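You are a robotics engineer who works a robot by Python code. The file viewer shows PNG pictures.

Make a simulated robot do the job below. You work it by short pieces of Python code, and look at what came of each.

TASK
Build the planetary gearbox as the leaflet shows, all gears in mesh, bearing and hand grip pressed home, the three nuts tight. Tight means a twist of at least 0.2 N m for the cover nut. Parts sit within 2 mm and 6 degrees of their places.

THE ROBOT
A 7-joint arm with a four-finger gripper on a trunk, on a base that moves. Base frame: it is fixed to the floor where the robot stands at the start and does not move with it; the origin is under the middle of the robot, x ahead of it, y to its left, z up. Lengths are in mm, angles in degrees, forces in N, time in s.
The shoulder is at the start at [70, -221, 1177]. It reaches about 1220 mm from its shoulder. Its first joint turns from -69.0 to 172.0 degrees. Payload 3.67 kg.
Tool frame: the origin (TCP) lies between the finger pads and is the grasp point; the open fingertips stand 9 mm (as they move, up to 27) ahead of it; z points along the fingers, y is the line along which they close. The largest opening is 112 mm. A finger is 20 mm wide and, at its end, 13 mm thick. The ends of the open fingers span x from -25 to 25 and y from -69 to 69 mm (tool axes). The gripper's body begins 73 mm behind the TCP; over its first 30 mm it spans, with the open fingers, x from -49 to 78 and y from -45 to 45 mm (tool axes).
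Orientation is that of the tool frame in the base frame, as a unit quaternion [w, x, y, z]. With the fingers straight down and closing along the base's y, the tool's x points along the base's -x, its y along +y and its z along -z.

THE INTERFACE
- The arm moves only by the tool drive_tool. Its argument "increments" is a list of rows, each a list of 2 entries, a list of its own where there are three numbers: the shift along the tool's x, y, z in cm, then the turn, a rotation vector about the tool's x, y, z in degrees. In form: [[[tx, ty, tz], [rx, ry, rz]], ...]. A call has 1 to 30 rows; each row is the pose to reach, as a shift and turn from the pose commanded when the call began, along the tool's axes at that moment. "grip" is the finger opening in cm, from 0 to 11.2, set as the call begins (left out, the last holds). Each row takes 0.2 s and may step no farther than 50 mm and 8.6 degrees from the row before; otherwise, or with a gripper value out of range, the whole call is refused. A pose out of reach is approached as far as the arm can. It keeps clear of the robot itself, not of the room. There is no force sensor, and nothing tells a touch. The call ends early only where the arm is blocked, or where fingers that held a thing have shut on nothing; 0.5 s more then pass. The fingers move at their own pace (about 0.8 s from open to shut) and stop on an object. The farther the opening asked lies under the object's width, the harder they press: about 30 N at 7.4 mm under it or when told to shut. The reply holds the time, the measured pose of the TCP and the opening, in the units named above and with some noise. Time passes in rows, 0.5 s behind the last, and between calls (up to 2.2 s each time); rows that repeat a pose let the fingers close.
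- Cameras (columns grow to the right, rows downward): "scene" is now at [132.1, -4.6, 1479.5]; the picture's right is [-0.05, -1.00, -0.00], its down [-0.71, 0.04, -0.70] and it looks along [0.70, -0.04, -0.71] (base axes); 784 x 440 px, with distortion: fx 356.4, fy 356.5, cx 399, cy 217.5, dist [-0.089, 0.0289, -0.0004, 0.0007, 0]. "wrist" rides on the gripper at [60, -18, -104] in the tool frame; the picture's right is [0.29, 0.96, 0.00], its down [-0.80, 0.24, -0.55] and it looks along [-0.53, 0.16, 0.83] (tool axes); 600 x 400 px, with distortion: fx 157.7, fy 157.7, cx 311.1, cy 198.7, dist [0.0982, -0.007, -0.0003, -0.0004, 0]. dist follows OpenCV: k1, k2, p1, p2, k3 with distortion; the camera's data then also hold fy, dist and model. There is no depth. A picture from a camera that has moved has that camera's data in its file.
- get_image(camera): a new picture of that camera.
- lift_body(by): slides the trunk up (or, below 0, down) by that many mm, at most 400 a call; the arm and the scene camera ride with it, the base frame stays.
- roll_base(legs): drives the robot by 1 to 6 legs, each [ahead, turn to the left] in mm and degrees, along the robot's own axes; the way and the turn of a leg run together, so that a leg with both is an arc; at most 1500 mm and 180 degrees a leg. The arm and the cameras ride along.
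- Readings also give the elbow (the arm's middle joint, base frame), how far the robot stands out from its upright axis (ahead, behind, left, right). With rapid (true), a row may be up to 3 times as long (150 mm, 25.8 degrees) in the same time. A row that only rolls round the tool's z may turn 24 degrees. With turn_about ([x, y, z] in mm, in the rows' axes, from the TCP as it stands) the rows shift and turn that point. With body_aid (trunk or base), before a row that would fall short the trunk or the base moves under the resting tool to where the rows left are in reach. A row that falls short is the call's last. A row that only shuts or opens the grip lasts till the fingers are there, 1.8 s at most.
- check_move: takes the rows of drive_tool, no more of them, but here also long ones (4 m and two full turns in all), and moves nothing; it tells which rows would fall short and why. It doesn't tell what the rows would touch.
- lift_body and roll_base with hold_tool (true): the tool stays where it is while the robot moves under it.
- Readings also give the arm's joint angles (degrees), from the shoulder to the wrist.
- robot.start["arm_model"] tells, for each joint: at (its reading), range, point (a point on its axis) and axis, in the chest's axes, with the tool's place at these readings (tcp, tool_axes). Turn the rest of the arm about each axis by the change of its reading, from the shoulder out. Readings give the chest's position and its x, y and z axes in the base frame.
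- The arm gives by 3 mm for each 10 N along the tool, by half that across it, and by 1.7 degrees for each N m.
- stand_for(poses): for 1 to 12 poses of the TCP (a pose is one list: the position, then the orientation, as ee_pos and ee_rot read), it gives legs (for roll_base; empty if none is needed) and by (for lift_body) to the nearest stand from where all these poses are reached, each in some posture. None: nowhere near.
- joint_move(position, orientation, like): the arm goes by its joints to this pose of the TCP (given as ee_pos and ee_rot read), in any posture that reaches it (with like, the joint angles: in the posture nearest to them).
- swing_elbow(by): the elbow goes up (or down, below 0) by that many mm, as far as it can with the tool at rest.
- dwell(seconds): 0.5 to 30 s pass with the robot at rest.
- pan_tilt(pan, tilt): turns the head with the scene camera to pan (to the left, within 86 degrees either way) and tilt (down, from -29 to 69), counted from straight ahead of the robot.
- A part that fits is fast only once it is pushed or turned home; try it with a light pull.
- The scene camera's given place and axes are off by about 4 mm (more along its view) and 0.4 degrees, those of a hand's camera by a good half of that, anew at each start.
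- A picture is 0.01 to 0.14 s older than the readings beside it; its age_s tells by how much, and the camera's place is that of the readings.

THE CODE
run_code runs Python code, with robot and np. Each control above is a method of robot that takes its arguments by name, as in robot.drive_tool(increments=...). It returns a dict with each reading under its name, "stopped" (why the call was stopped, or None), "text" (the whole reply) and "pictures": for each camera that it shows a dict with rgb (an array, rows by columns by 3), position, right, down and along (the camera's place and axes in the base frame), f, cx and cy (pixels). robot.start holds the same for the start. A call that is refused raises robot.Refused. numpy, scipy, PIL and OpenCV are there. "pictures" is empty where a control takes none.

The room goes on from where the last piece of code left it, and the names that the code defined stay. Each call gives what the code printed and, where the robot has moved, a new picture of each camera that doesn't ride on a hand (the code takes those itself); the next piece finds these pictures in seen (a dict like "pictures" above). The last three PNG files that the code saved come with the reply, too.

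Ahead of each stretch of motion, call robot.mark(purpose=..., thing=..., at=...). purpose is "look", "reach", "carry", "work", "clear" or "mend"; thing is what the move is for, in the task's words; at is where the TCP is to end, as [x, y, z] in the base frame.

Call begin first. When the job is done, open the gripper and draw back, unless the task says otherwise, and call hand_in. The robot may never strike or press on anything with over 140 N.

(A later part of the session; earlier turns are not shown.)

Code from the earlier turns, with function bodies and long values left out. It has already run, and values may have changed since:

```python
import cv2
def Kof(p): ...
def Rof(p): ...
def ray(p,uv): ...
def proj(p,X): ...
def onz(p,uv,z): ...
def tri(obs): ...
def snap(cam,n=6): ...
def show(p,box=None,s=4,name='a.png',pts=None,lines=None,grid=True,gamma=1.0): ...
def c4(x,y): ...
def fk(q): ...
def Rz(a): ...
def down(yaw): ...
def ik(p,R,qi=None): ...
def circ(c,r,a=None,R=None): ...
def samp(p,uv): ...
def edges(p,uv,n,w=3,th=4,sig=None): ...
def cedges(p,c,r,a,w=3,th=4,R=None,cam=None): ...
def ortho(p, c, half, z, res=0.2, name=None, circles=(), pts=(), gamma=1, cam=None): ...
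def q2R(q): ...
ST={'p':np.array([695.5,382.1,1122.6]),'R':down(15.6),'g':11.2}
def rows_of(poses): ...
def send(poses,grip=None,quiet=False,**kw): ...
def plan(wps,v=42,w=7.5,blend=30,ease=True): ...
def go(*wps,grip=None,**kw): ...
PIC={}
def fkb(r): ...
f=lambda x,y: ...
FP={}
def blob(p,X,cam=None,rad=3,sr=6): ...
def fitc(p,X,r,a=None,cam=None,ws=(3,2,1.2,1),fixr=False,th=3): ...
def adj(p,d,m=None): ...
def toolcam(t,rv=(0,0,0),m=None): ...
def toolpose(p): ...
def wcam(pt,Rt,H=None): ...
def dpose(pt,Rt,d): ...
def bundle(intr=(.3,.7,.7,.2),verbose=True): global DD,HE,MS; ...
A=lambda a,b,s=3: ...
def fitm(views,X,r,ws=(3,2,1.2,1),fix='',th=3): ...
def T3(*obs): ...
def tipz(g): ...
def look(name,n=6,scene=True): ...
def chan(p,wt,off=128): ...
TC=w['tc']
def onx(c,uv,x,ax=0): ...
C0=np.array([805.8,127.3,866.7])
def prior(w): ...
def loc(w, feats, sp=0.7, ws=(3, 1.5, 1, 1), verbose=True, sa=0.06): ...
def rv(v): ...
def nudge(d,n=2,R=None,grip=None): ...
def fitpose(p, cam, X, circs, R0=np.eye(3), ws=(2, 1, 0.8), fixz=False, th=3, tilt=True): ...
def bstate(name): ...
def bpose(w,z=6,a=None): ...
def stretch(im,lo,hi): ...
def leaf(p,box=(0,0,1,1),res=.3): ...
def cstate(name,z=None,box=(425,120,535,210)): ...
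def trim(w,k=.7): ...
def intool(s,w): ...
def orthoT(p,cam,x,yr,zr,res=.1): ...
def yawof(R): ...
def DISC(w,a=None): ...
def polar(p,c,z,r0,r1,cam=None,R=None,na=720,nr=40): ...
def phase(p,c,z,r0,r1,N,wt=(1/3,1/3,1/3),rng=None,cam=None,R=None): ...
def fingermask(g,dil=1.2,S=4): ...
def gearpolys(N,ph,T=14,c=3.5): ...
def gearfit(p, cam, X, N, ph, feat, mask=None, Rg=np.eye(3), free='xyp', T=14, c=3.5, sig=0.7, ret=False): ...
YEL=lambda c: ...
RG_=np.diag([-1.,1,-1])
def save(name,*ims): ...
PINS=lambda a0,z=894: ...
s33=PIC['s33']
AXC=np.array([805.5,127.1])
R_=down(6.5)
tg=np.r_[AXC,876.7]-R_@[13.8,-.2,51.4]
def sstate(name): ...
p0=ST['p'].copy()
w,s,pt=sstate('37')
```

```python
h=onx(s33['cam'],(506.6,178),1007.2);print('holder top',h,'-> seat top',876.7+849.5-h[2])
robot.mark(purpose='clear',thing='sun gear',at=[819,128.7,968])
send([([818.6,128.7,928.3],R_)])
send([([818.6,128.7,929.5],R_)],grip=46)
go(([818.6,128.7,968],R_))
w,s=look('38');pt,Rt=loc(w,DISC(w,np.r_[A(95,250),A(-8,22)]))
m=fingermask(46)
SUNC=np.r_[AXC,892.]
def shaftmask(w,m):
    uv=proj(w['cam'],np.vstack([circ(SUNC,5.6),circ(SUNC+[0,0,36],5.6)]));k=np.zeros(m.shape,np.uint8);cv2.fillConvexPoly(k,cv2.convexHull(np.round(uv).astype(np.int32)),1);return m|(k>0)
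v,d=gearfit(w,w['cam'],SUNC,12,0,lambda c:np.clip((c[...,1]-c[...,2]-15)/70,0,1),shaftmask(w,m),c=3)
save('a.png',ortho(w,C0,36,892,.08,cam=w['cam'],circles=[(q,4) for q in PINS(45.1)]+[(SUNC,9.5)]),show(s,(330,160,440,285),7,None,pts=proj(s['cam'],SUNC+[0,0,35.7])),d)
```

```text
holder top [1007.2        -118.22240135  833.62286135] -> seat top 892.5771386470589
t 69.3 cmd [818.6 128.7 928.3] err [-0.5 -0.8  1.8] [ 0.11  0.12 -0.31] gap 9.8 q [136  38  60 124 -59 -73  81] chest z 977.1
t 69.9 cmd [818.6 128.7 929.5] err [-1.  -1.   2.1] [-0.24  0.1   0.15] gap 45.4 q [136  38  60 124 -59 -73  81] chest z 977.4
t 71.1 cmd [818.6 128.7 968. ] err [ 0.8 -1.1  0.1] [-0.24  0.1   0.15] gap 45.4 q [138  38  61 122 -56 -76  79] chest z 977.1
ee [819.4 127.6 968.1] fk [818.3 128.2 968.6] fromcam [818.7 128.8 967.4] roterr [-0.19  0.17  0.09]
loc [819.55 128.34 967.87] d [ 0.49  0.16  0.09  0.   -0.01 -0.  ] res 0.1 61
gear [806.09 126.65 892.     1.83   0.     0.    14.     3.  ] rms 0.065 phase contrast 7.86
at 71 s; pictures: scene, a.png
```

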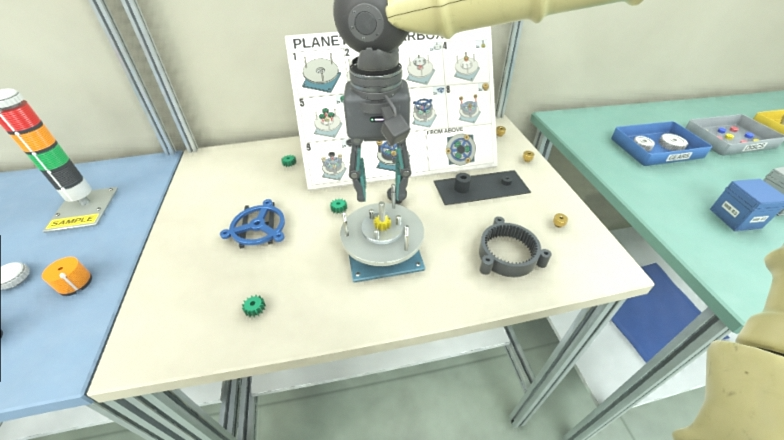

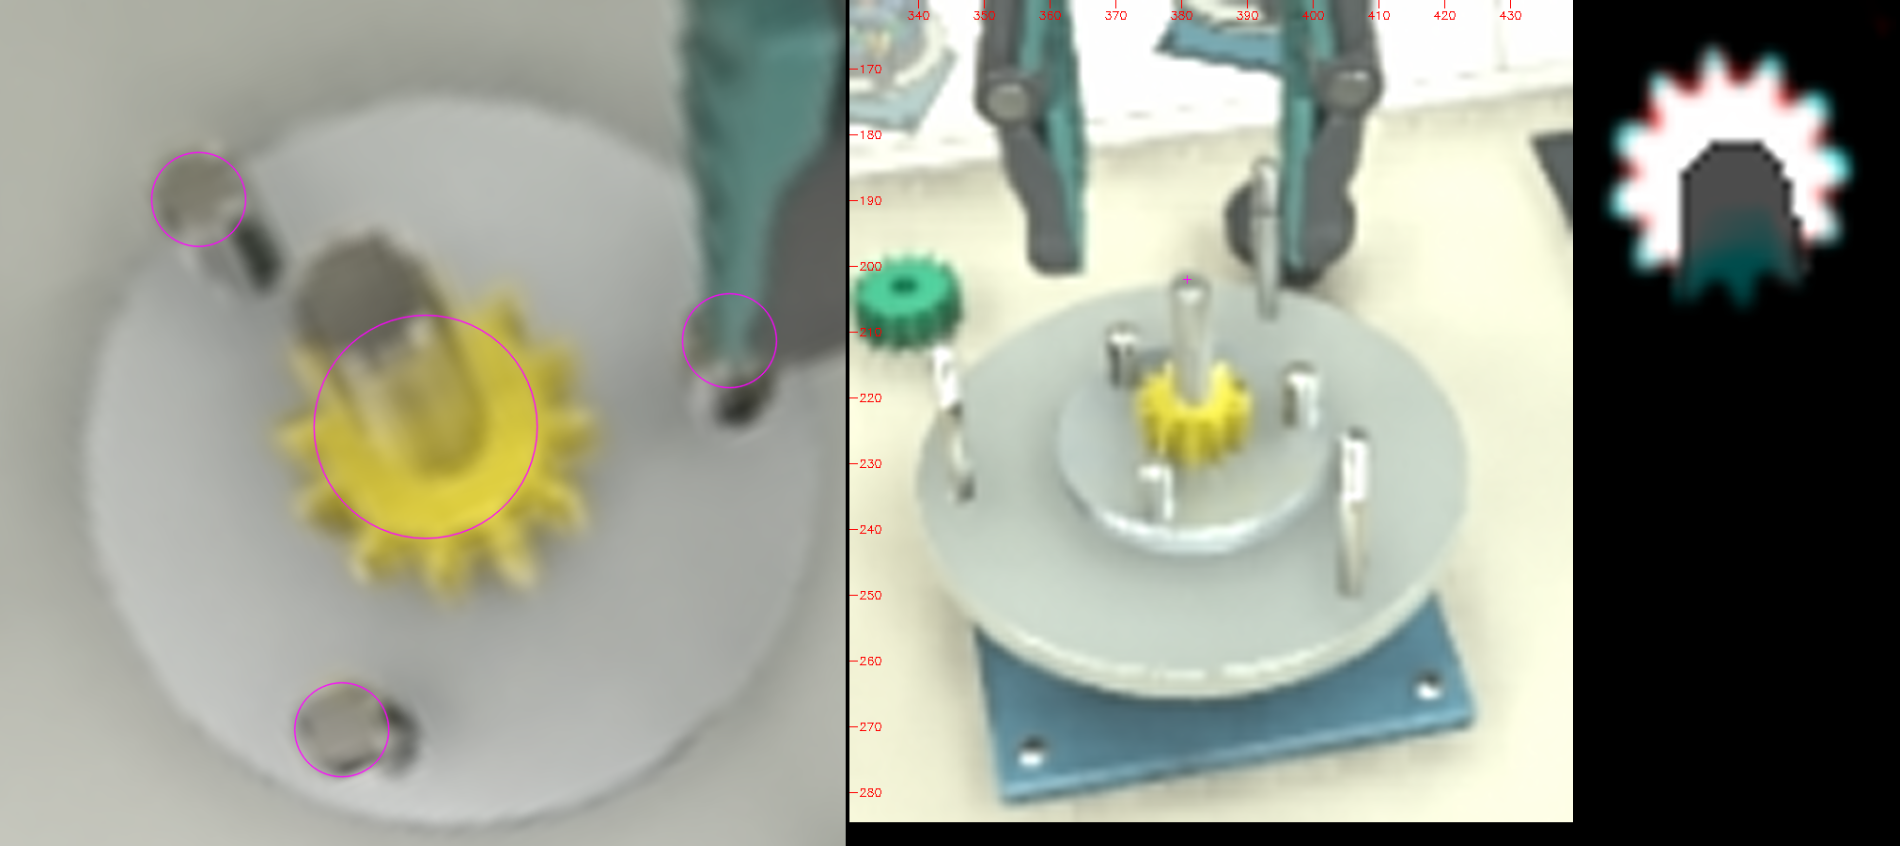

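```python
GRN=lambda c:np.clip((np.percentile(c[...,0],75)-15-c[...,0])/(np.percentile(c[...,0],75)-15-100),0,1)
ds=[]
for n,k in (('w3','g1'),('w2','g1'),('w38','g1'),('w3','g2'),('w18','g2'),('w38','g2')):
    p=PIC[n];print(n,k,end=' ');v,d=gearfit(p,p['cam'],FP[k],15,0,GRN,fingermask(p['r'].get('finger_gap',111)),c=3);ds.append(d)
save('a.png',*ds)
show(PIC['w38'],None,2.5,'w.png')
```

```text
w3 g1 gear [675.69 312.34 831.31   4.09   0.     0.    14.     3.  ] rms 0.166 phase contrast 1.3
w2 g1 gear [675.09 313.16 831.31   3.11   0.     0.    14.     3.  ] rms 0.126 phase contrast 1.58
w38 g1 gear [675.25 312.6  831.31   4.17   0.     0.    14.     3.  ] rms 0.17 phase contrast 1.3
w3 g2 gear [909.03 223.01 831.28   6.18   0.     0.    14.     3.  ] rms 0.08 phase contrast 1.67
w18 g2 gear [908.2  225.41 831.28   6.47   0.     0.    14.     3.  ] rms 0.179 phase contrast 1.06
w38 g2 gear [909.21 223.49 831.28   0.     0.     0.    14.     3.  ] rms 1.0 phase contrast 1.0
at 71 s; pictures: a.png, w.png
```

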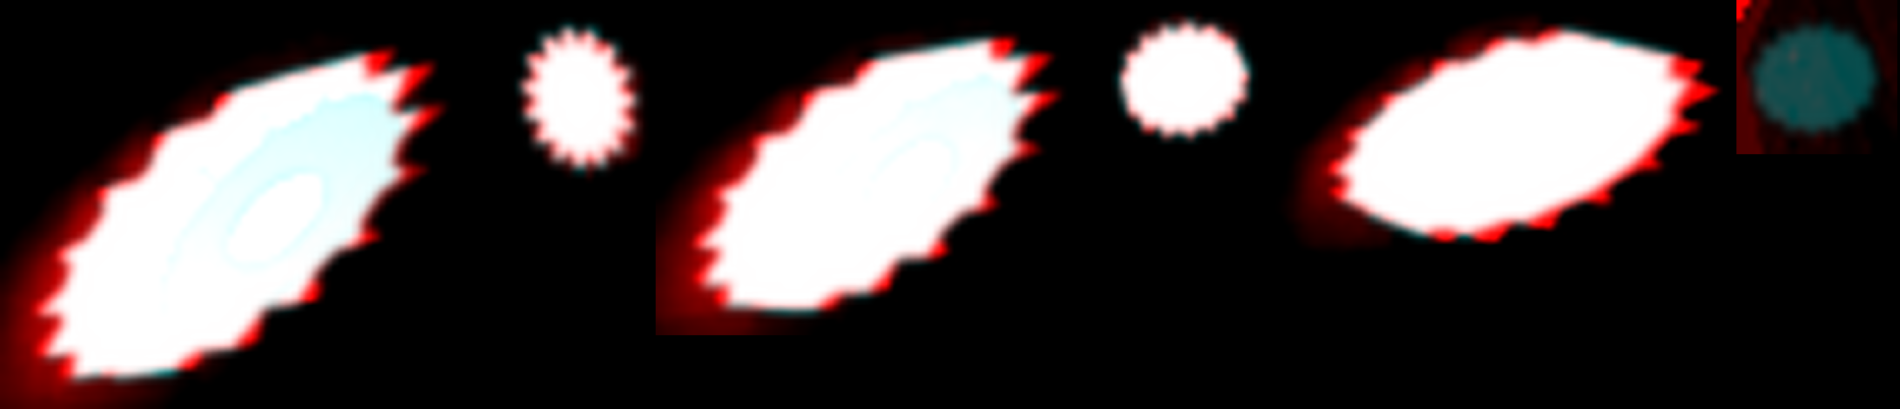

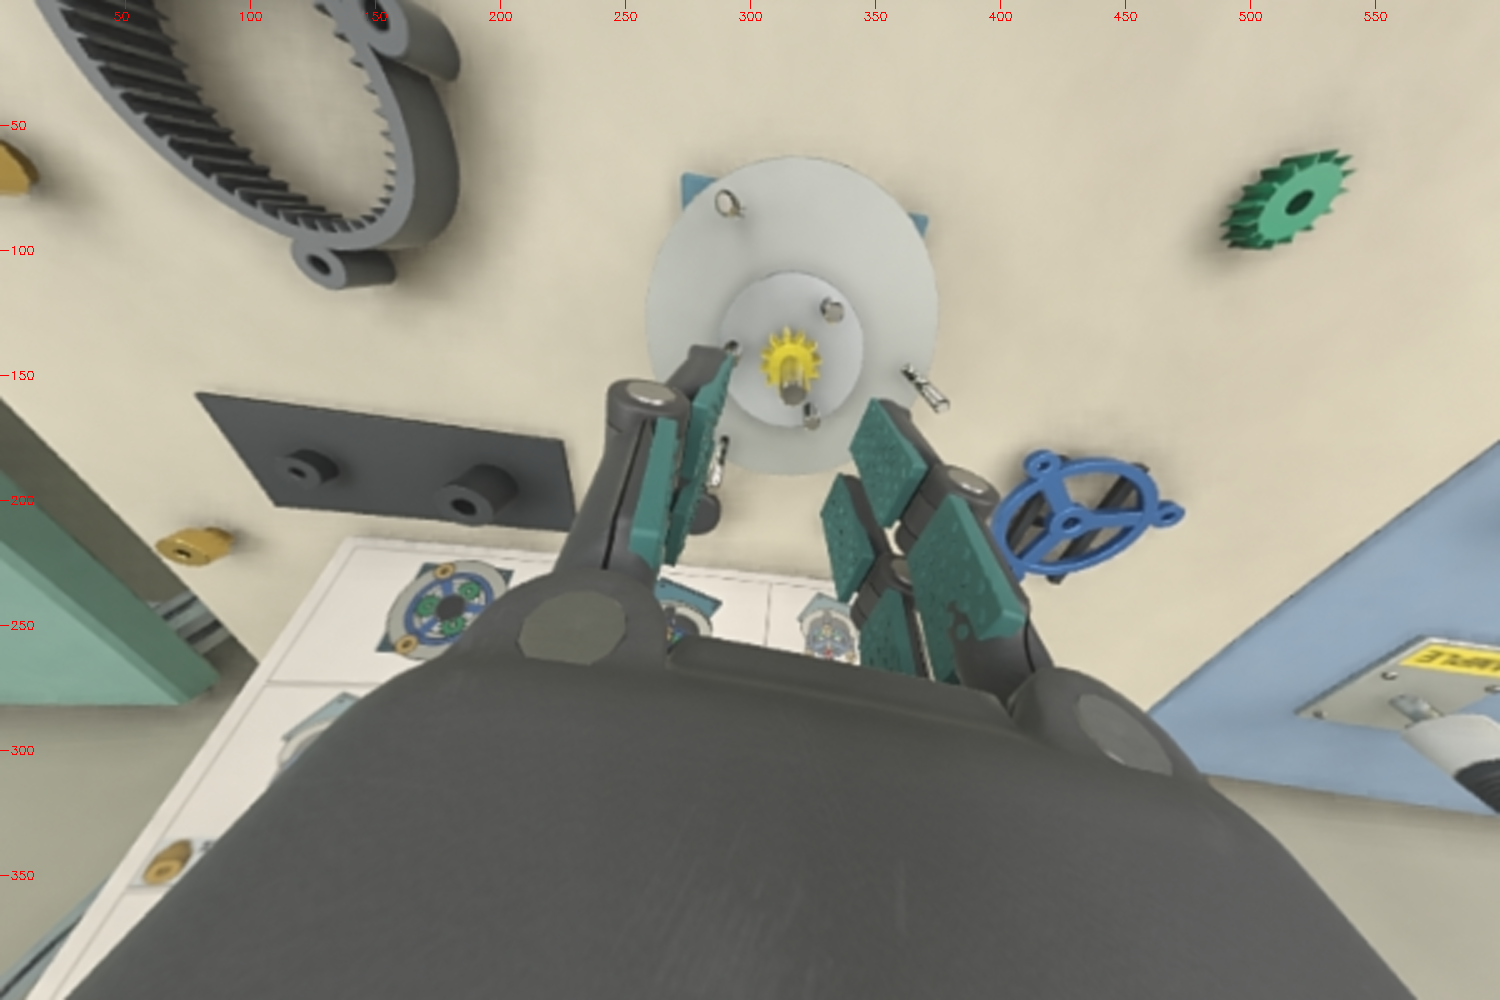

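```python
G=np.array([675.2,312.6,831.4]);R_=down(34);tg=G-R_@[14.5,0,17.3]
robot.mark(purpose='reach',thing='planet gear',at=list(tg))
go(([tg[0],tg[1],955],R_),(tg+[0,0,25],R_),blend=45)
send([(tg+[0,0,z],R_) for z in (16,8,3,.5)])
def gtop(w,X,cam):
    q=chan(w,[-.5,1,-.5],0)
    b=fitc(w,X,4.3,cam=cam,ws=(3,2,1.2,1));t=fitc(w,b[0],12.5,cam=cam,ws=(1.5,1,1))
    print('bore',np.round(b[0],2),round(b[1],2),'face',np.round(t[0],2),round(t[1],2));return b[0]
def gstate(name,box,xg=14.5,z=None):
    w,s=look(name);w['tp']=prior(w);w['cam']=wcam(*w['tp'])
    z=w['tp'][0][2]-831.4 if z is None else z
    v,d=gearfit(w,TC,[xg,0,z],15,0,GRN,fingermask(w['r']['finger_gap']),Rg=RG_,c=3)
    b=gtop(w,v[:3],TC)
    save('a.png',ortho(w,[xg,0],28,z,.08,cam=TC,circles=[(b,4.3),(b,12.5)]),show(s,box,8,None),d)
    return w,s,b,v[3]
GRN=lambda c:np.clip((np.percentile(c[...,0],85)-35-c[...,0])/(np.percentile(c[...,0],85)-35-70),0,1)
w,s,b,ph=gstate('39',(205,235,305,335))
```

```text
t 73.6 cmd [687.2 320.7 873.7] err [ 2.1 -0.1 -0.7] [-0.25  0.04 -0.28] gap 45.4 q [129  13  69 121 -60 -64  75] chest z 976.8
t 74.7 cmd [687.2 320.7 849.2] err [1.2 0.4 1.3] [-0.25  0.04 -0.28] gap 45.4 q [128  12  67 121 -62 -62  76] chest z 976.8
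ee [688.4 321.1 850.5] fk [688.5 321.  850.9] fromcam [689.  320.8 849.5] roterr [-0.12  0.05 -0.29]
gear [15.91  0.92 18.58 17.26  0.    0.   14.    3.  ] rms 0.229 phase contrast 1.4
bore [16.7   0.81 18.58] 4.12 face [16.78  0.8  18.58] 12.76
at 75 s; pictures: scene, a.png
```

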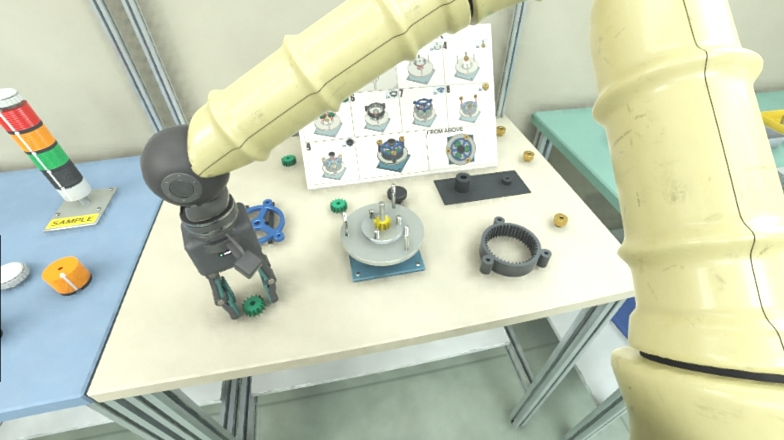

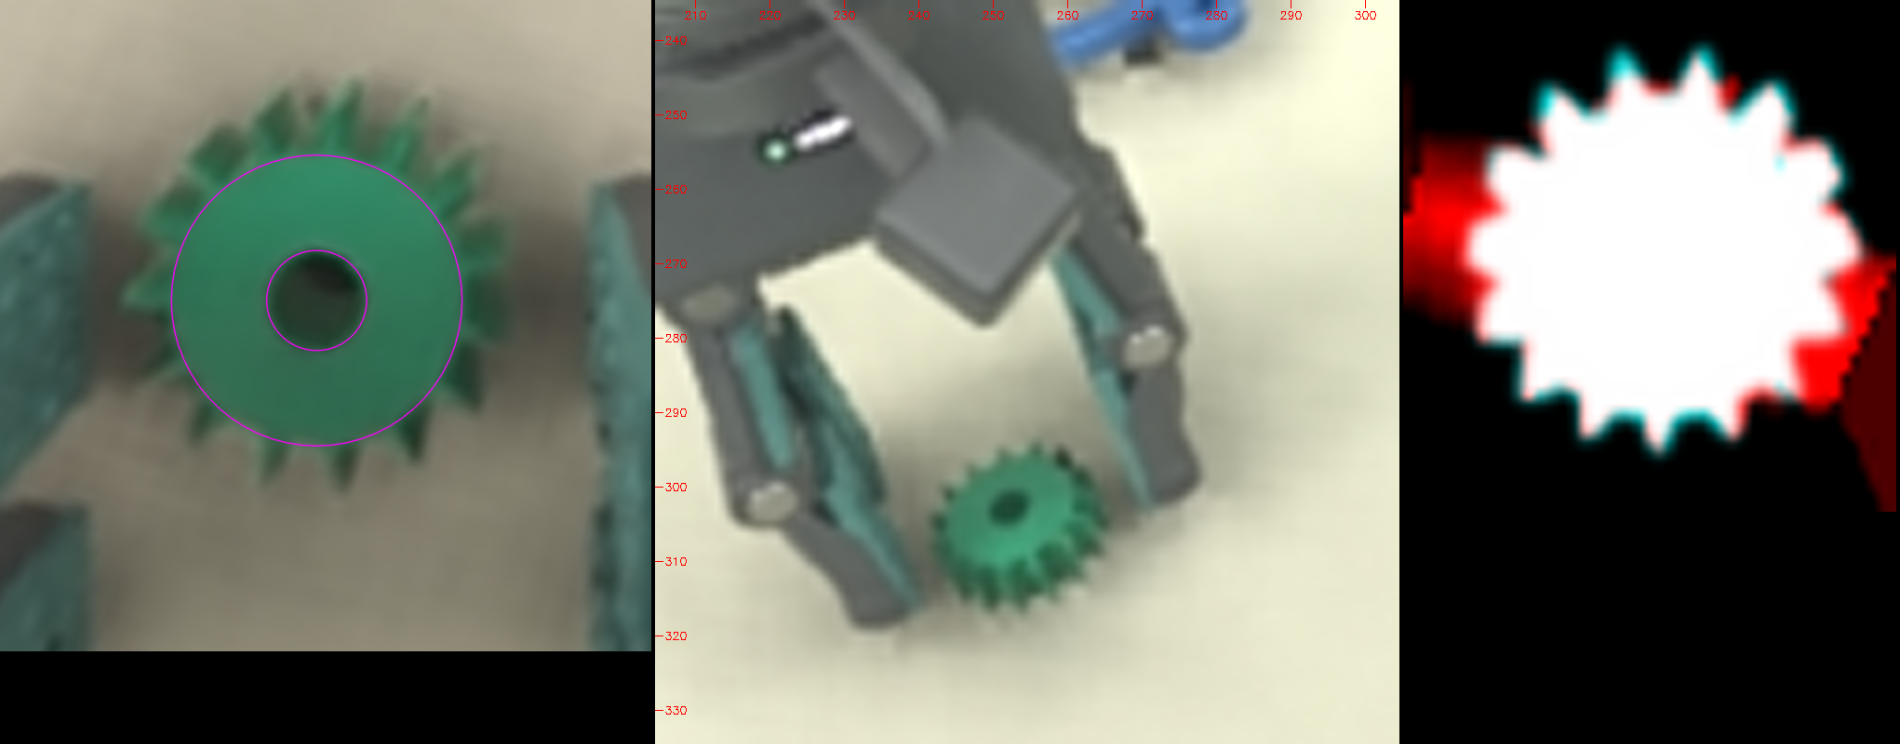

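```python
GRN=lambda c:np.clip(((c[...,1]-c[...,0])/(c[...,1]+c[...,0]+1)+.01)/.27,0,1)
send([(ST['p']+R_@[1.3,.7,1.0],R_)]*3,grip=22)
w,s,b,ph=gstate('40',(205,235,305,335),15.5);zg=b[2]
assert 31<w['r']['finger_gap']<35
PA=45.1;pin=circ(np.r_[AXC,893.7],27,[PA])[0]
def placeyaw(PA,ph,near,sunph=1.8):
    tooth=PA+180-((sunph-(PA-15)+15)%30-15)*.8
    return near+((tooth-ph-near+12)%24-12)
yw=placeyaw(PA,ph,45);R_=down(yw);tg=pin+[0,0,14]-R_@b;print(yw,tg)
robot.mark(purpose='carry',thing='planet gear',at=list(tg-[0,0,16]))
go((ST['p']+[0,0,50],None),([740,250,968],R_),([tg[0],tg[1],968],R_),(tg+[0,0,18],R_),blend=25)
send([(tg+[0,0,z],R_) for z in (11,6,4)])
def pstate(name,xg,a=None):
    w,s=look(name);pt,Rt=loc(w,DISC(w,a if a is not None else A(90,275)))
    v,d=gearfit(w,TC,[xg,0,zg],15,0,GRN,fingermask(w['r']['finger_gap']),Rg=RG_,c=3)
    b=gtop(w,v[:3],TC);e=pt+Rt@(b+[0,0,14])-pin
    print('cmd err',np.round(pt-ST['p'],2),'bottom vs pin top',np.round(e,2),'world phase',(v[3]+yawof(Rt))%24)
    save('a.png',show(w,(260,90,380,220),7,None,lines=[proj(w['cam'],circ(q,4)) for q in PINS(45.1,893.5)]),show(s,(330,160,440,285),7,None))
    return w,s,e
w,s,e=pstate('41',15.5)
```

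```text
t 75.3 cmd [685.8 320.6 848.2] err [1.7 0.6 1.8] [-0.25  0.04 -0.28] gap 32.5 q [128  12  67 122 -62 -62  76] chest z 976.8
ee [687.5 321.2 850. ] fk [685.5 320.3 850.1] fromcam [686.  320.6 850.9] roterr [-0.09  0.03 -0.25]
gear [13.98  0.34 19.05 17.2   0.    0.   14.    3.  ] rms 0.097 phase contrast 3.13
bore [14.42  0.21 19.05] 4.18 face [14.52  0.14 19.05] 12.94
38.53611166531343 [835.9660629  155.04457789 926.74958116]
t 77.8 cmd [836.  155.  944.7] err [-1.1  0.2  2.4] [-0.22 -0.08 -0.25] gap 32.5 q [131  37  66 120 -60 -78  50] chest z 976.7
t 78.5 cmd [836.  155.  930.7] err [ 0.8 -0.5  1.4] [-0.22 -0.08 -0.25] gap 32.5 q [130  37  66 120 -62 -77  51] chest z 977.3
ee [836.8 154.5 932.1] fk [835.8 154.1 933.3] fromcam [836.  154.9 932. ] roterr [-0.12 -0.02 -0.24]
loc [836.93 154.25 932.54] d [ 0.52 -0.43  0.49 -0.   -0.    0.  ] res 0.1 50
gear [14.12  0.36 19.05 17.3   0.    0.   14.    3.  ] rms 0.137 phase contrast 2.04
bore [14.32  0.18 19.05] 4.18 face [14.44  0.09 19.05] 12.85
cmd err [ 0.96 -0.79  1.79] bottom vs pin top [ 1.03 -0.77  5.81] world phase 7.59526105932818
at 79 s; pictures: scene, a.png
```

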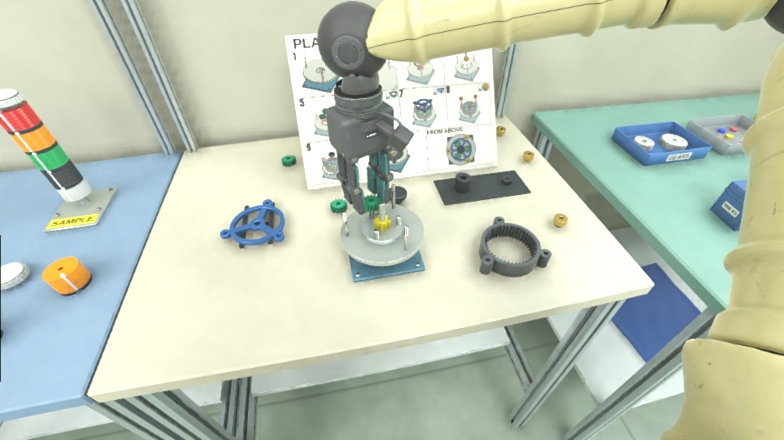

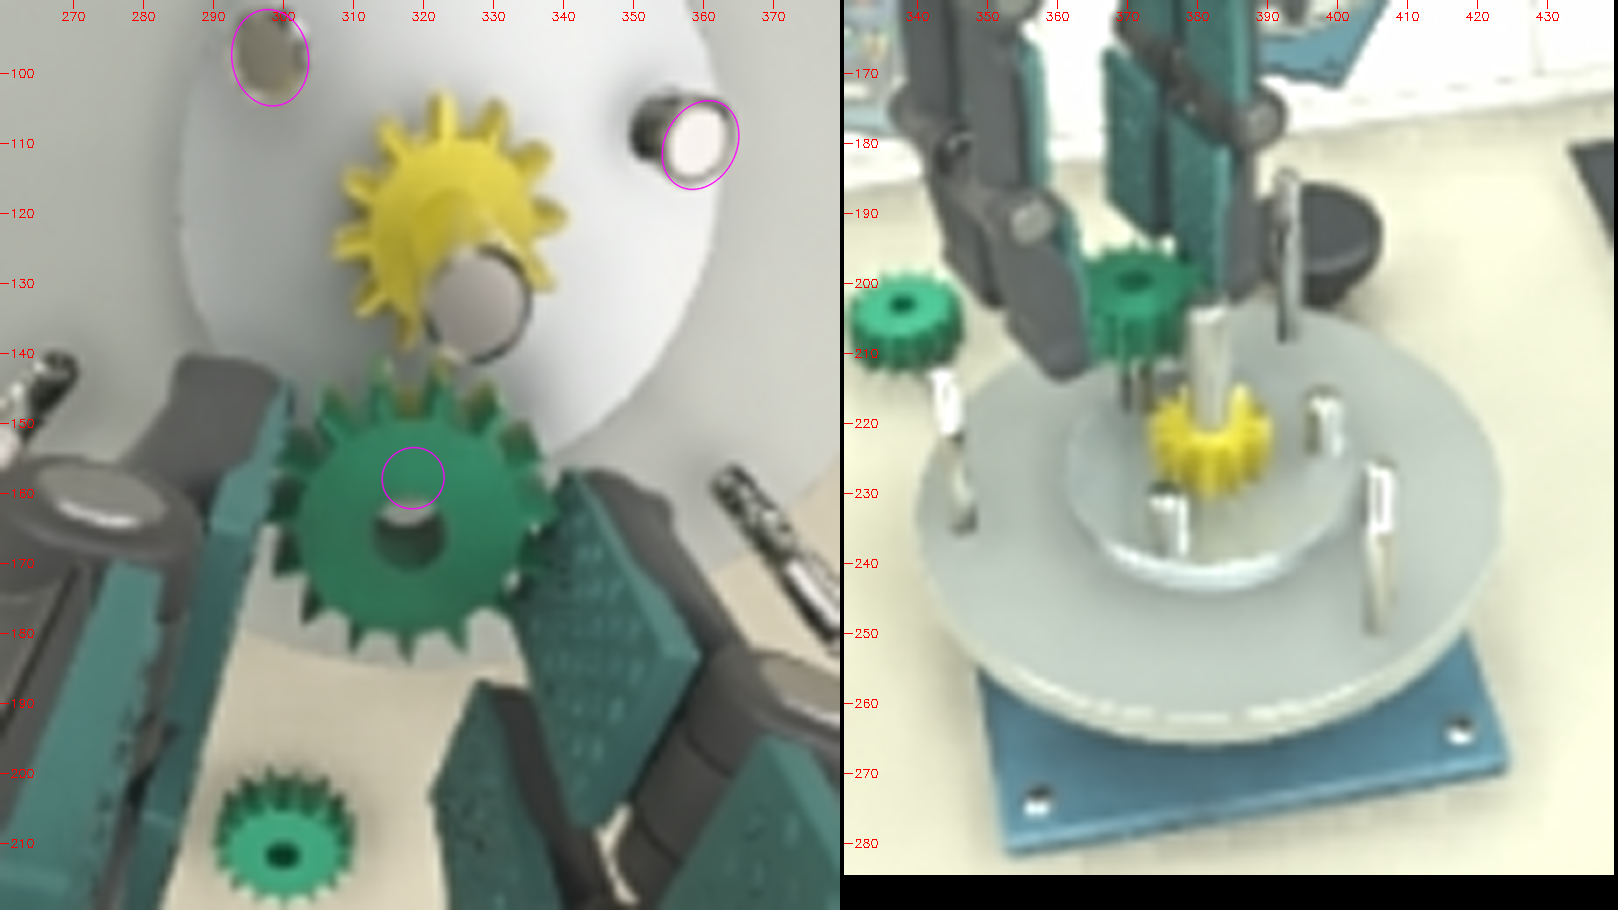

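```python
p0=ST['p'].copy()
send([(p0+d,R_) for d in np.array([[-.9,.7,-1.5],[-1.0,.75,-3],[-1.0,.75,-4]])])
w,s,e=pstate('42',14.4)
```

```text
t 79.3 cmd [835.  155.8 926.7] err [0.7 0.7 0.6] [-0.22 -0.08 -0.25] gap 32.5 q [130  36  66 120 -62 -77  51] chest z 977.3
ee [835.7 156.5 927.3] fk [835.2 156.7 928.3] fromcam [835.3 156.4 928.2] roterr [-0.09 -0.07 -0.24]
loc [835.99 155.87 927.73] d [ 0.49 -0.6  -0.01 -0.01 -0.01  0.  ] res 0.1 46
gear [14.17  0.34 19.05 17.39  0.    0.   14.    3.  ] rms 0.124 phase contrast 2.65
bore [14.28  0.31 19.05] 4.13 face [14.43  0.09 19.05] 12.86
cmd err [1.03 0.08 0.98] bottom vs pin top [0.08 0.98 0.97] world phase 7.697508852969548
at 79 s; pictures: scene, a.png
```

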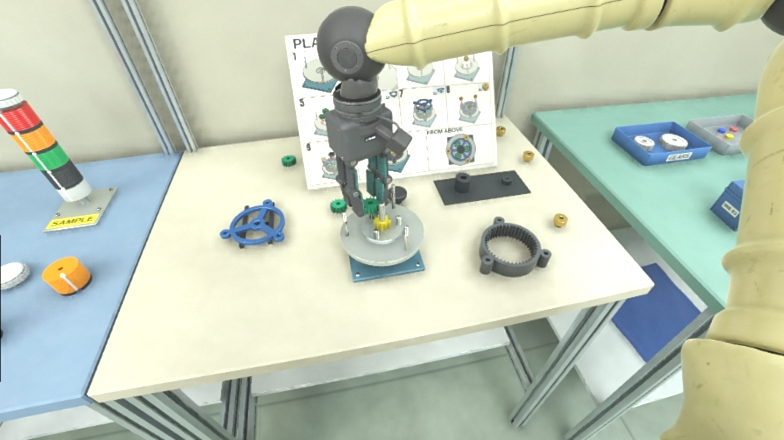

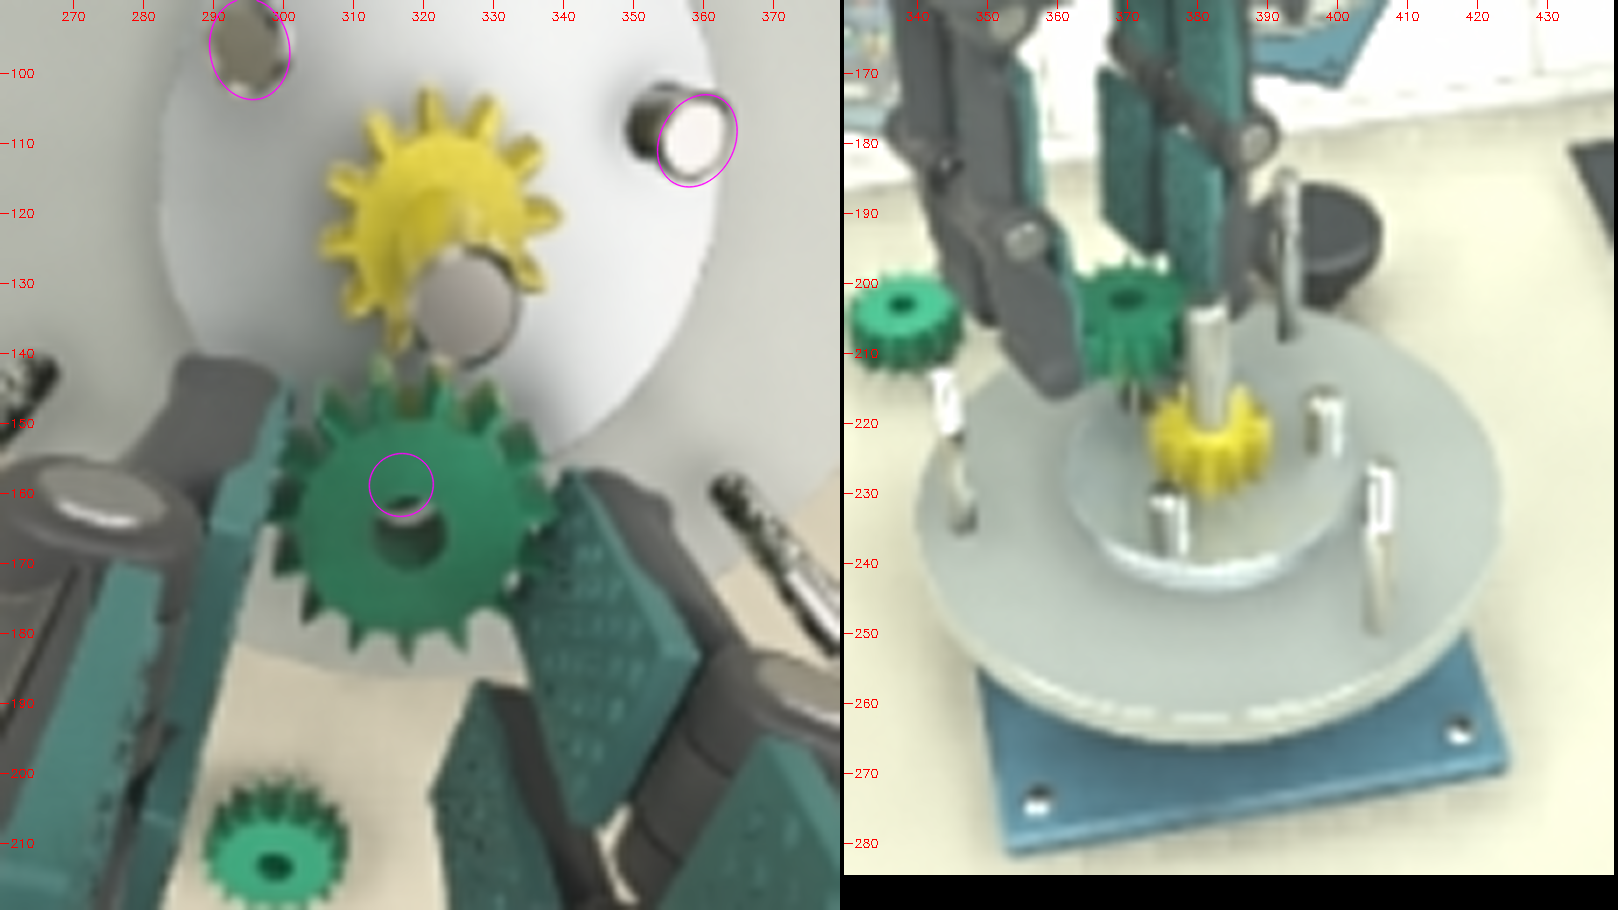

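```python
p0=ST['p'].copy()
send([(p0+d,R_) for d in np.array([[0,-.7,-.3],[0,-.8,-1.3],[0,-.8,-2.8],[0,-.8,-4.3],[0,-.8,-6]])])
w,s,e=pstate('43',14.4)
if e[2]<-3:
    p0=ST['p'].copy()
    send([(p0+[0,0,z],R_) for z in (-2,-4.5,-7,-9.5,-12,-14)])
    w,s,e=pstate('44',14.4)
```

```text
t 80.5 cmd [835.  155.  920.7] err [0.2 0.4 5. ] [ 0.04 -0.11 -0.25] gap 32.5 q [130  37  65 121 -62 -76  51] chest z 977.4
ee [835.2 155.4 925.7] fk [835.6 155.2 924.9] fromcam [835.7 155.5 923.7] roterr [-0.07 -0.05 -0.26]
loc [836.6  154.82 924.  ] d [ 1.16 -0.61 -0.68 -0.   -0.02  0.01] res 0.1 45
gear [14.1   0.28 19.05 17.9   0.    0.   14.    3.  ] rms 0.103 phase contrast 3.6
bore [14.37  0.18 19.05] 4.23 face [14.47  0.16 19.05] 12.86
cmd err [ 1.63 -0.18  3.25] bottom vs pin top [ 0.68 -0.21 -2.75] world phase 8.185886660606933
at 81 s; pictures: scene, a.png
```

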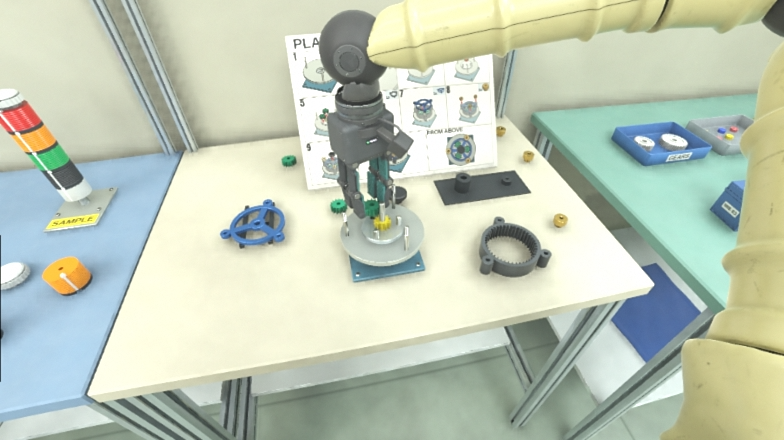

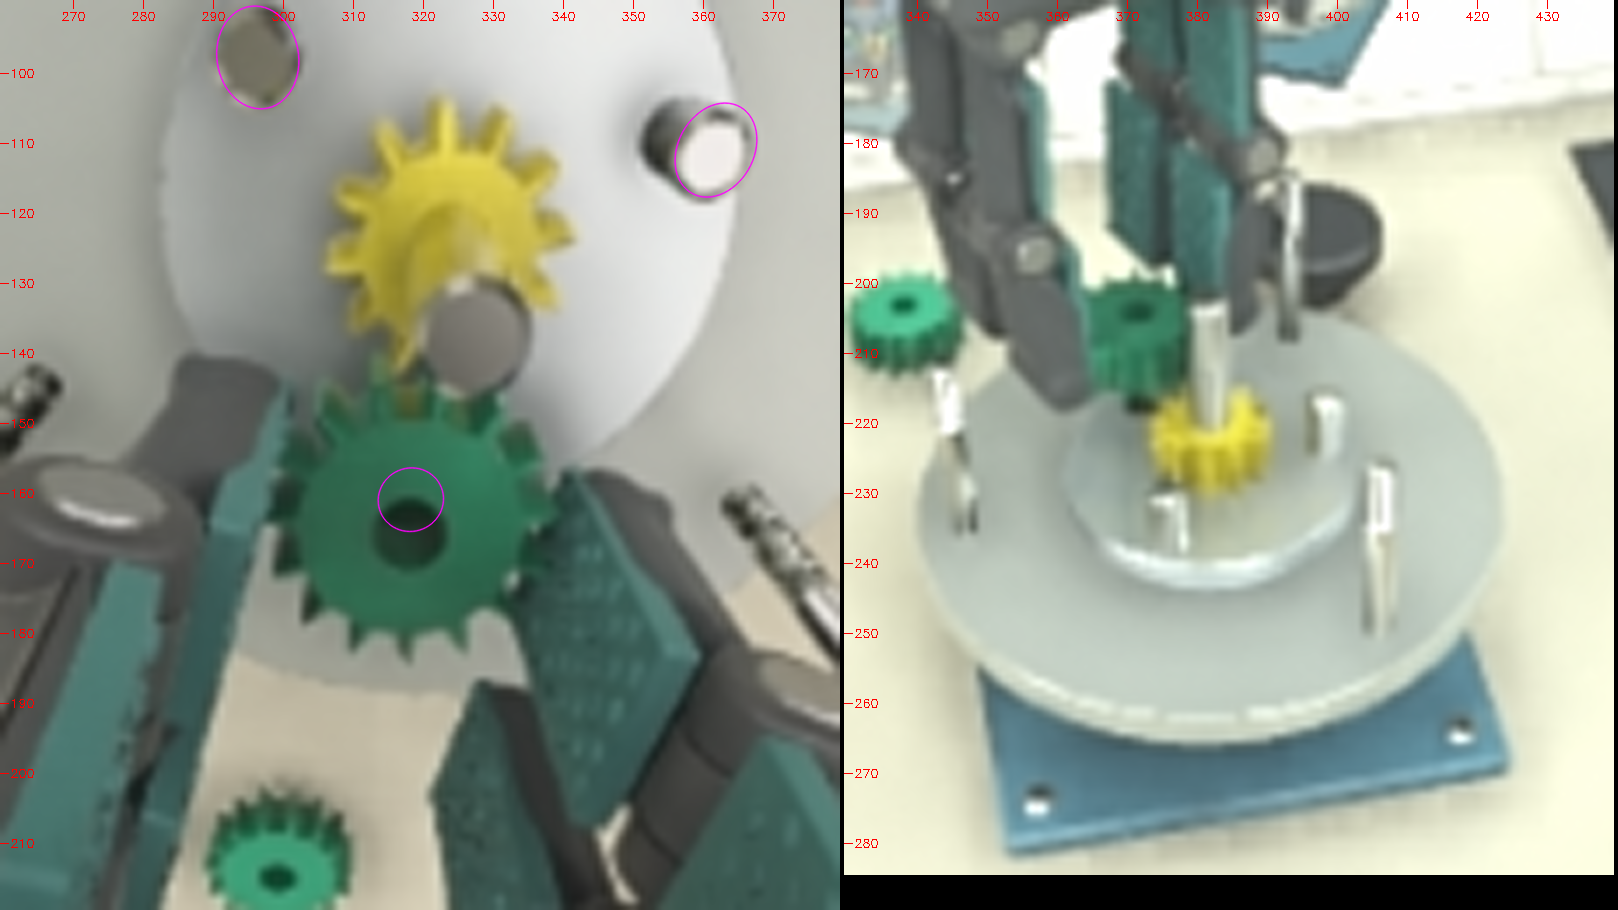

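```python
p0=ST['p'].copy()
send([(p0+d,R_) for d in np.array([[-.7,-.1,0],[-.9,-.2,-.7],[-.9,-.2,-1.7]])])
w,s,e=pstate('44',14.4)
if e[2]<-4.5:
    p0=ST['p'].copy()
    send([(p0+[.3,.1,z],R_) for z in (-2,-4.5,-7,-9.5,-12)])
    w,s,e=pstate('45',14.4)
```

```text
t 81.2 cmd [834.1 154.8 919. ] err [0.8 0.9 6.6] [-0.1  -0.4  -0.25] gap 32.5 q [130  36  65 121 -62 -76  51] chest z 977.3
ee [834.9 155.7 925.6] fk [835.  155.4 925.1] fromcam [835.6 156.  923.9] roterr [-0.04 -0.34 -0.27]
loc [836.2  154.97 924.03] d [ 0.94 -0.88 -0.71 -0.01 -0.01  0.01] res 0.11 45
gear [14.04  0.29 19.05 17.88  0.    0.   14.    3.  ] rms 0.105 phase contrast 3.46
bore [14.39  0.17 19.05] 4.23 face [14.43  0.12 19.05] 12.86
cmd err [2.13 0.18 4.98] bottom vs pin top [ 0.44 -0.06 -2.78] world phase 8.151530704468144
at 81 s; pictures: scene, a.png
```

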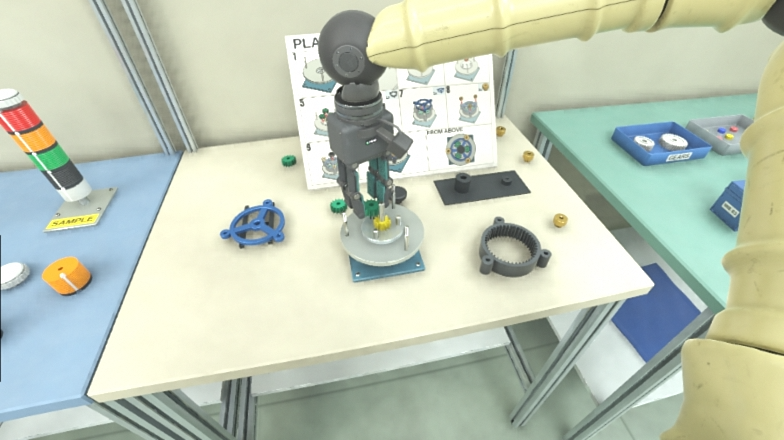

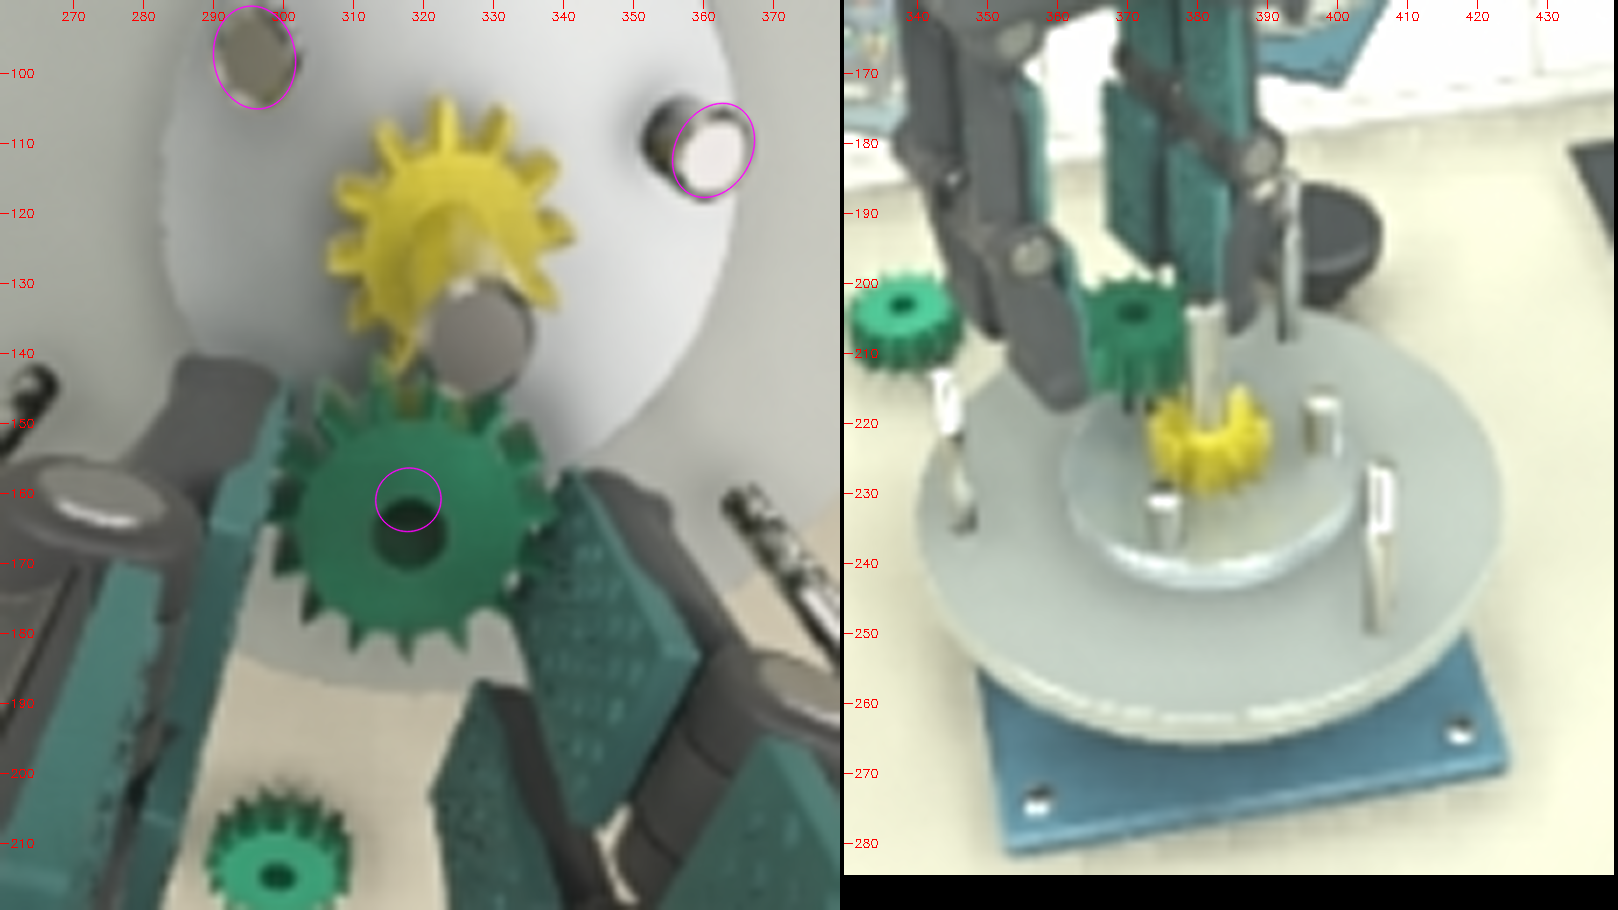

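```python
for n in ('w41','w42','w43','w44'):
    p=PIC[n];print(n,'shaft top',np.round(fitc(p,SUNC+[0,0,35.7],5,ws=(3,2,1.2,1))[0]-SUNC,2),[np.round(fitc(p,q,3.2,ws=(1.5,1.2,1))[0]-q,2) for q in circ(np.r_[AXC,893.7],27,[165.1,285.1])])
    m=fingermask(32.5);m[139:]=True
    v,d=gearfit(p,p['cam'],SUNC,12,0,lambda c:np.clip((c[...,1]-c[...,2]-15)/70,0,1),shaftmask(p,m),c=3)
save('a.png',*[ortho(PIC[n],C0+[5,5,0],38,892,.08,cam=PIC[n]['cam'],circles=[(q,4) for q in PINS(45.1)]+[(SUNC,9.5)],gamma=.8) for n in('w42','w44')])
```

```text
w41 shaft top [ 0.66 -0.97 35.7 ] [array([ 0.52, -0.44,  0.  ]), array([-0.1 , -0.11,  0.  ])]
gear [806.22 126.56 892.     1.57   0.     0.    14.     3.  ] rms 0.076 phase contrast 11.67
w42 shaft top [ 0.51 -0.89 35.7 ] [array([ 0.43, -0.34,  0.  ]), array([ 0.48, -0.08,  0.  ])]
gear [806.08 126.63 892.     1.65   0.     0.    14.     3.  ] rms 0.067 phase contrast 13.02
w43 shaft top [ 1.08 -0.31 35.7 ] [array([0.87, 0.41, 0.  ]), array([-0.19,  0.14,  0.  ])]
gear [806.46 126.86 892.     1.04   0.     0.    14.     3.  ] rms 0.069 phase contrast 16.04
w44 shaft top [ 1.04  0.   35.7 ] [array([0.55, 0.59, 0.  ]), array([-0.48,  0.25,  0.  ])]
gear [806.15 127.01 892.     0.89   0.     0.    14.     3.  ] rms 0.065 phase contrast 17.18
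at 81 s; pictures: a.png
```

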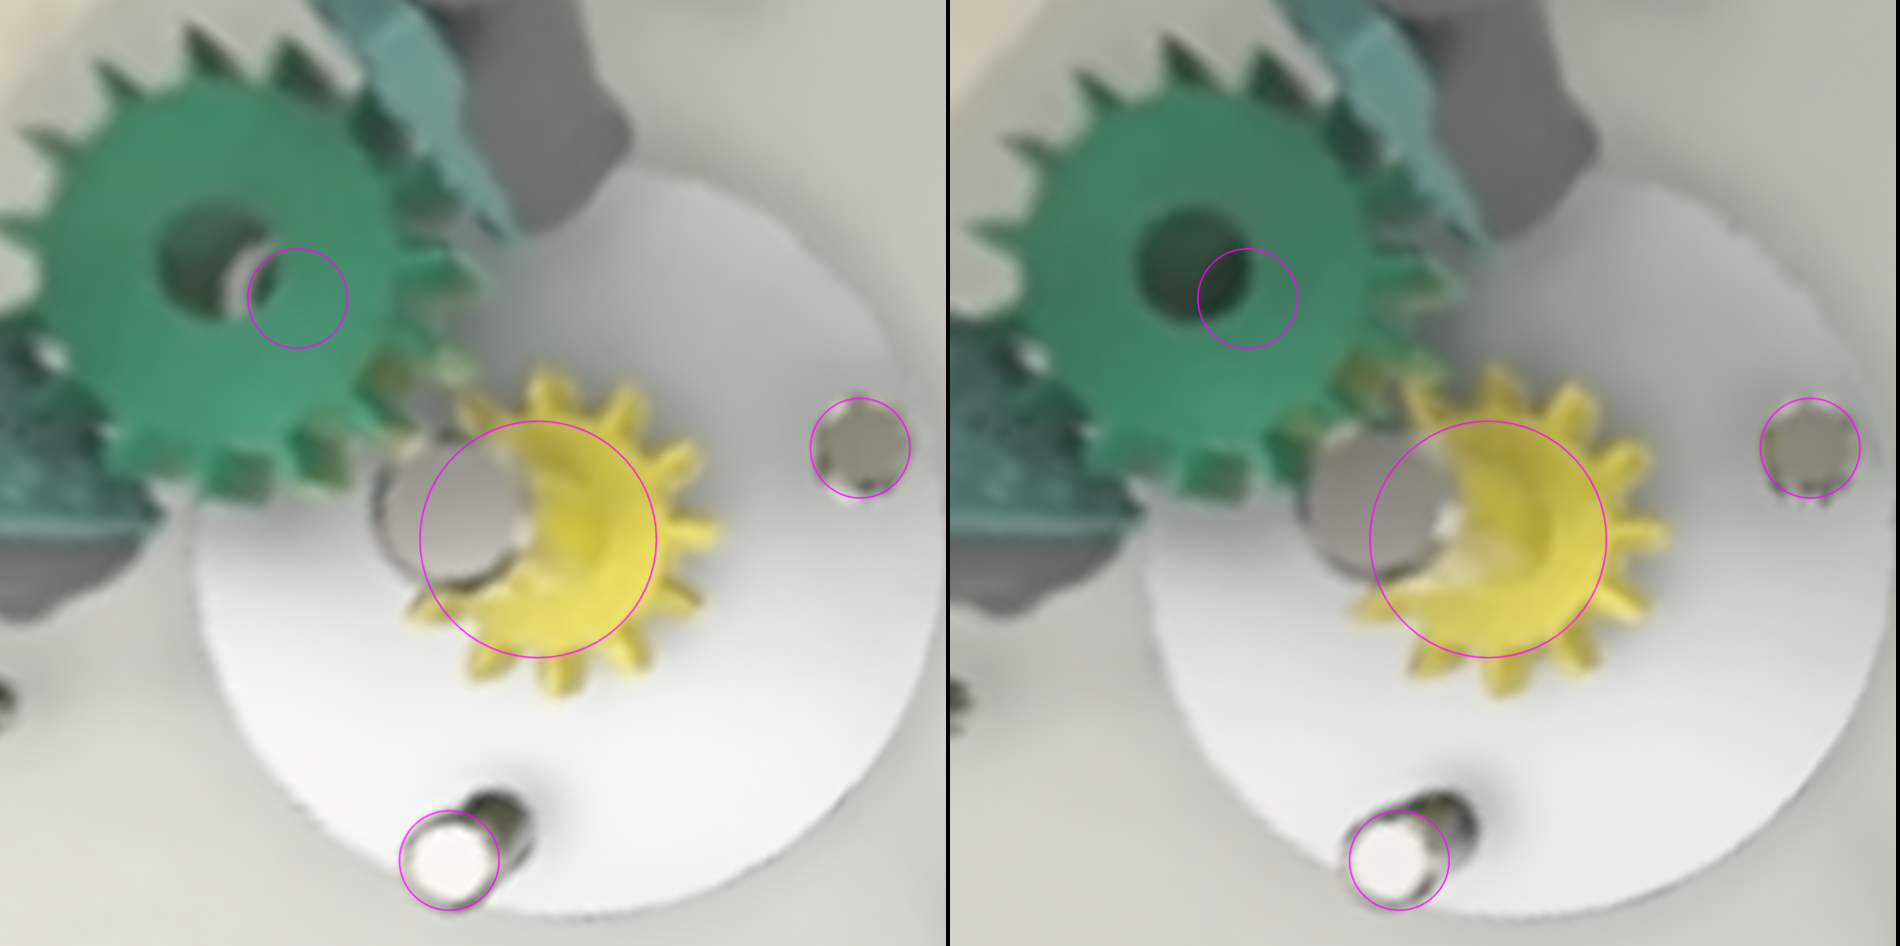

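```python
send([(p,R_) for p in ([835.2,155.3,921.5],[835.8,155.7,922],[835.8,155.7,921],[835.8,155.7,919.5])])
w,s,e=pstate('45',14.4)
if e[2]<-4.5:
    p0=ST['p'].copy()
    send([(p0+[-.3,-.2,z],R_) for z in (-2,-4.5,-7,-9.5,-12)])
    w,s,e=pstate('46',14.4)
```

```text
t 82.5 cmd [835.8 155.7 919.5] err [-0.8  1.2  0.5] [-0.18 -0.18 -0.25] gap 32.5 q [129  36  66 121 -63 -76  51] chest z 976.6
ee [835.  156.9 920. ] fk [833.9 156.1 919.9] fromcam [836.1 155.3 921. ] roterr [-0.23 -0.09 -0.26]
loc [835.93 155.91 920.  ] d [ 0.4  -0.17 -0.47 -0.   -0.01  0.  ] res 0.1 44
gear [14.15  0.29 19.05 17.78  0.    0.   14.    3.  ] rms 0.109 phase contrast 3.17
bore [14.38  0.18 19.05] 4.22 face [14.41  0.12 19.05] 12.87
cmd err [0.13 0.21 0.5 ] bottom vs pin top [ 0.03  0.79 -6.73] world phase 8.052265665390962
t 83.8 cmd [835.5 155.5 907.5] err [-1.2  0.8  1.5] [-0.18 -0.18 -0.25] gap 32.5 q [128  36  65 121 -64 -75  52] chest z 976.6
ee [834.3 156.3 909. ] fk [833.9 155.7 908.5] fromcam [834.8 156.7 908.3] roterr [-0.2  -0.08 -0.22]
loc [835.58 156.06 908.33] d [ 1.04 -0.46 -0.31 -0.   -0.01  0.01] res 0.13 40
gear [13.79  0.26 19.05 18.34  0.    0.   14.    3.  ] rms 0.237 phase contrast 1.39
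bore [13.51  0.32 19.05] 3.87 face [14.38  0.09 19.05] 12.84
cmd err [0.08 0.56 0.83] bottom vs pin top [  0.28   1.59 -18.41] world phase 8.665407365653365
at 84 s; pictures: scene, a.png
```

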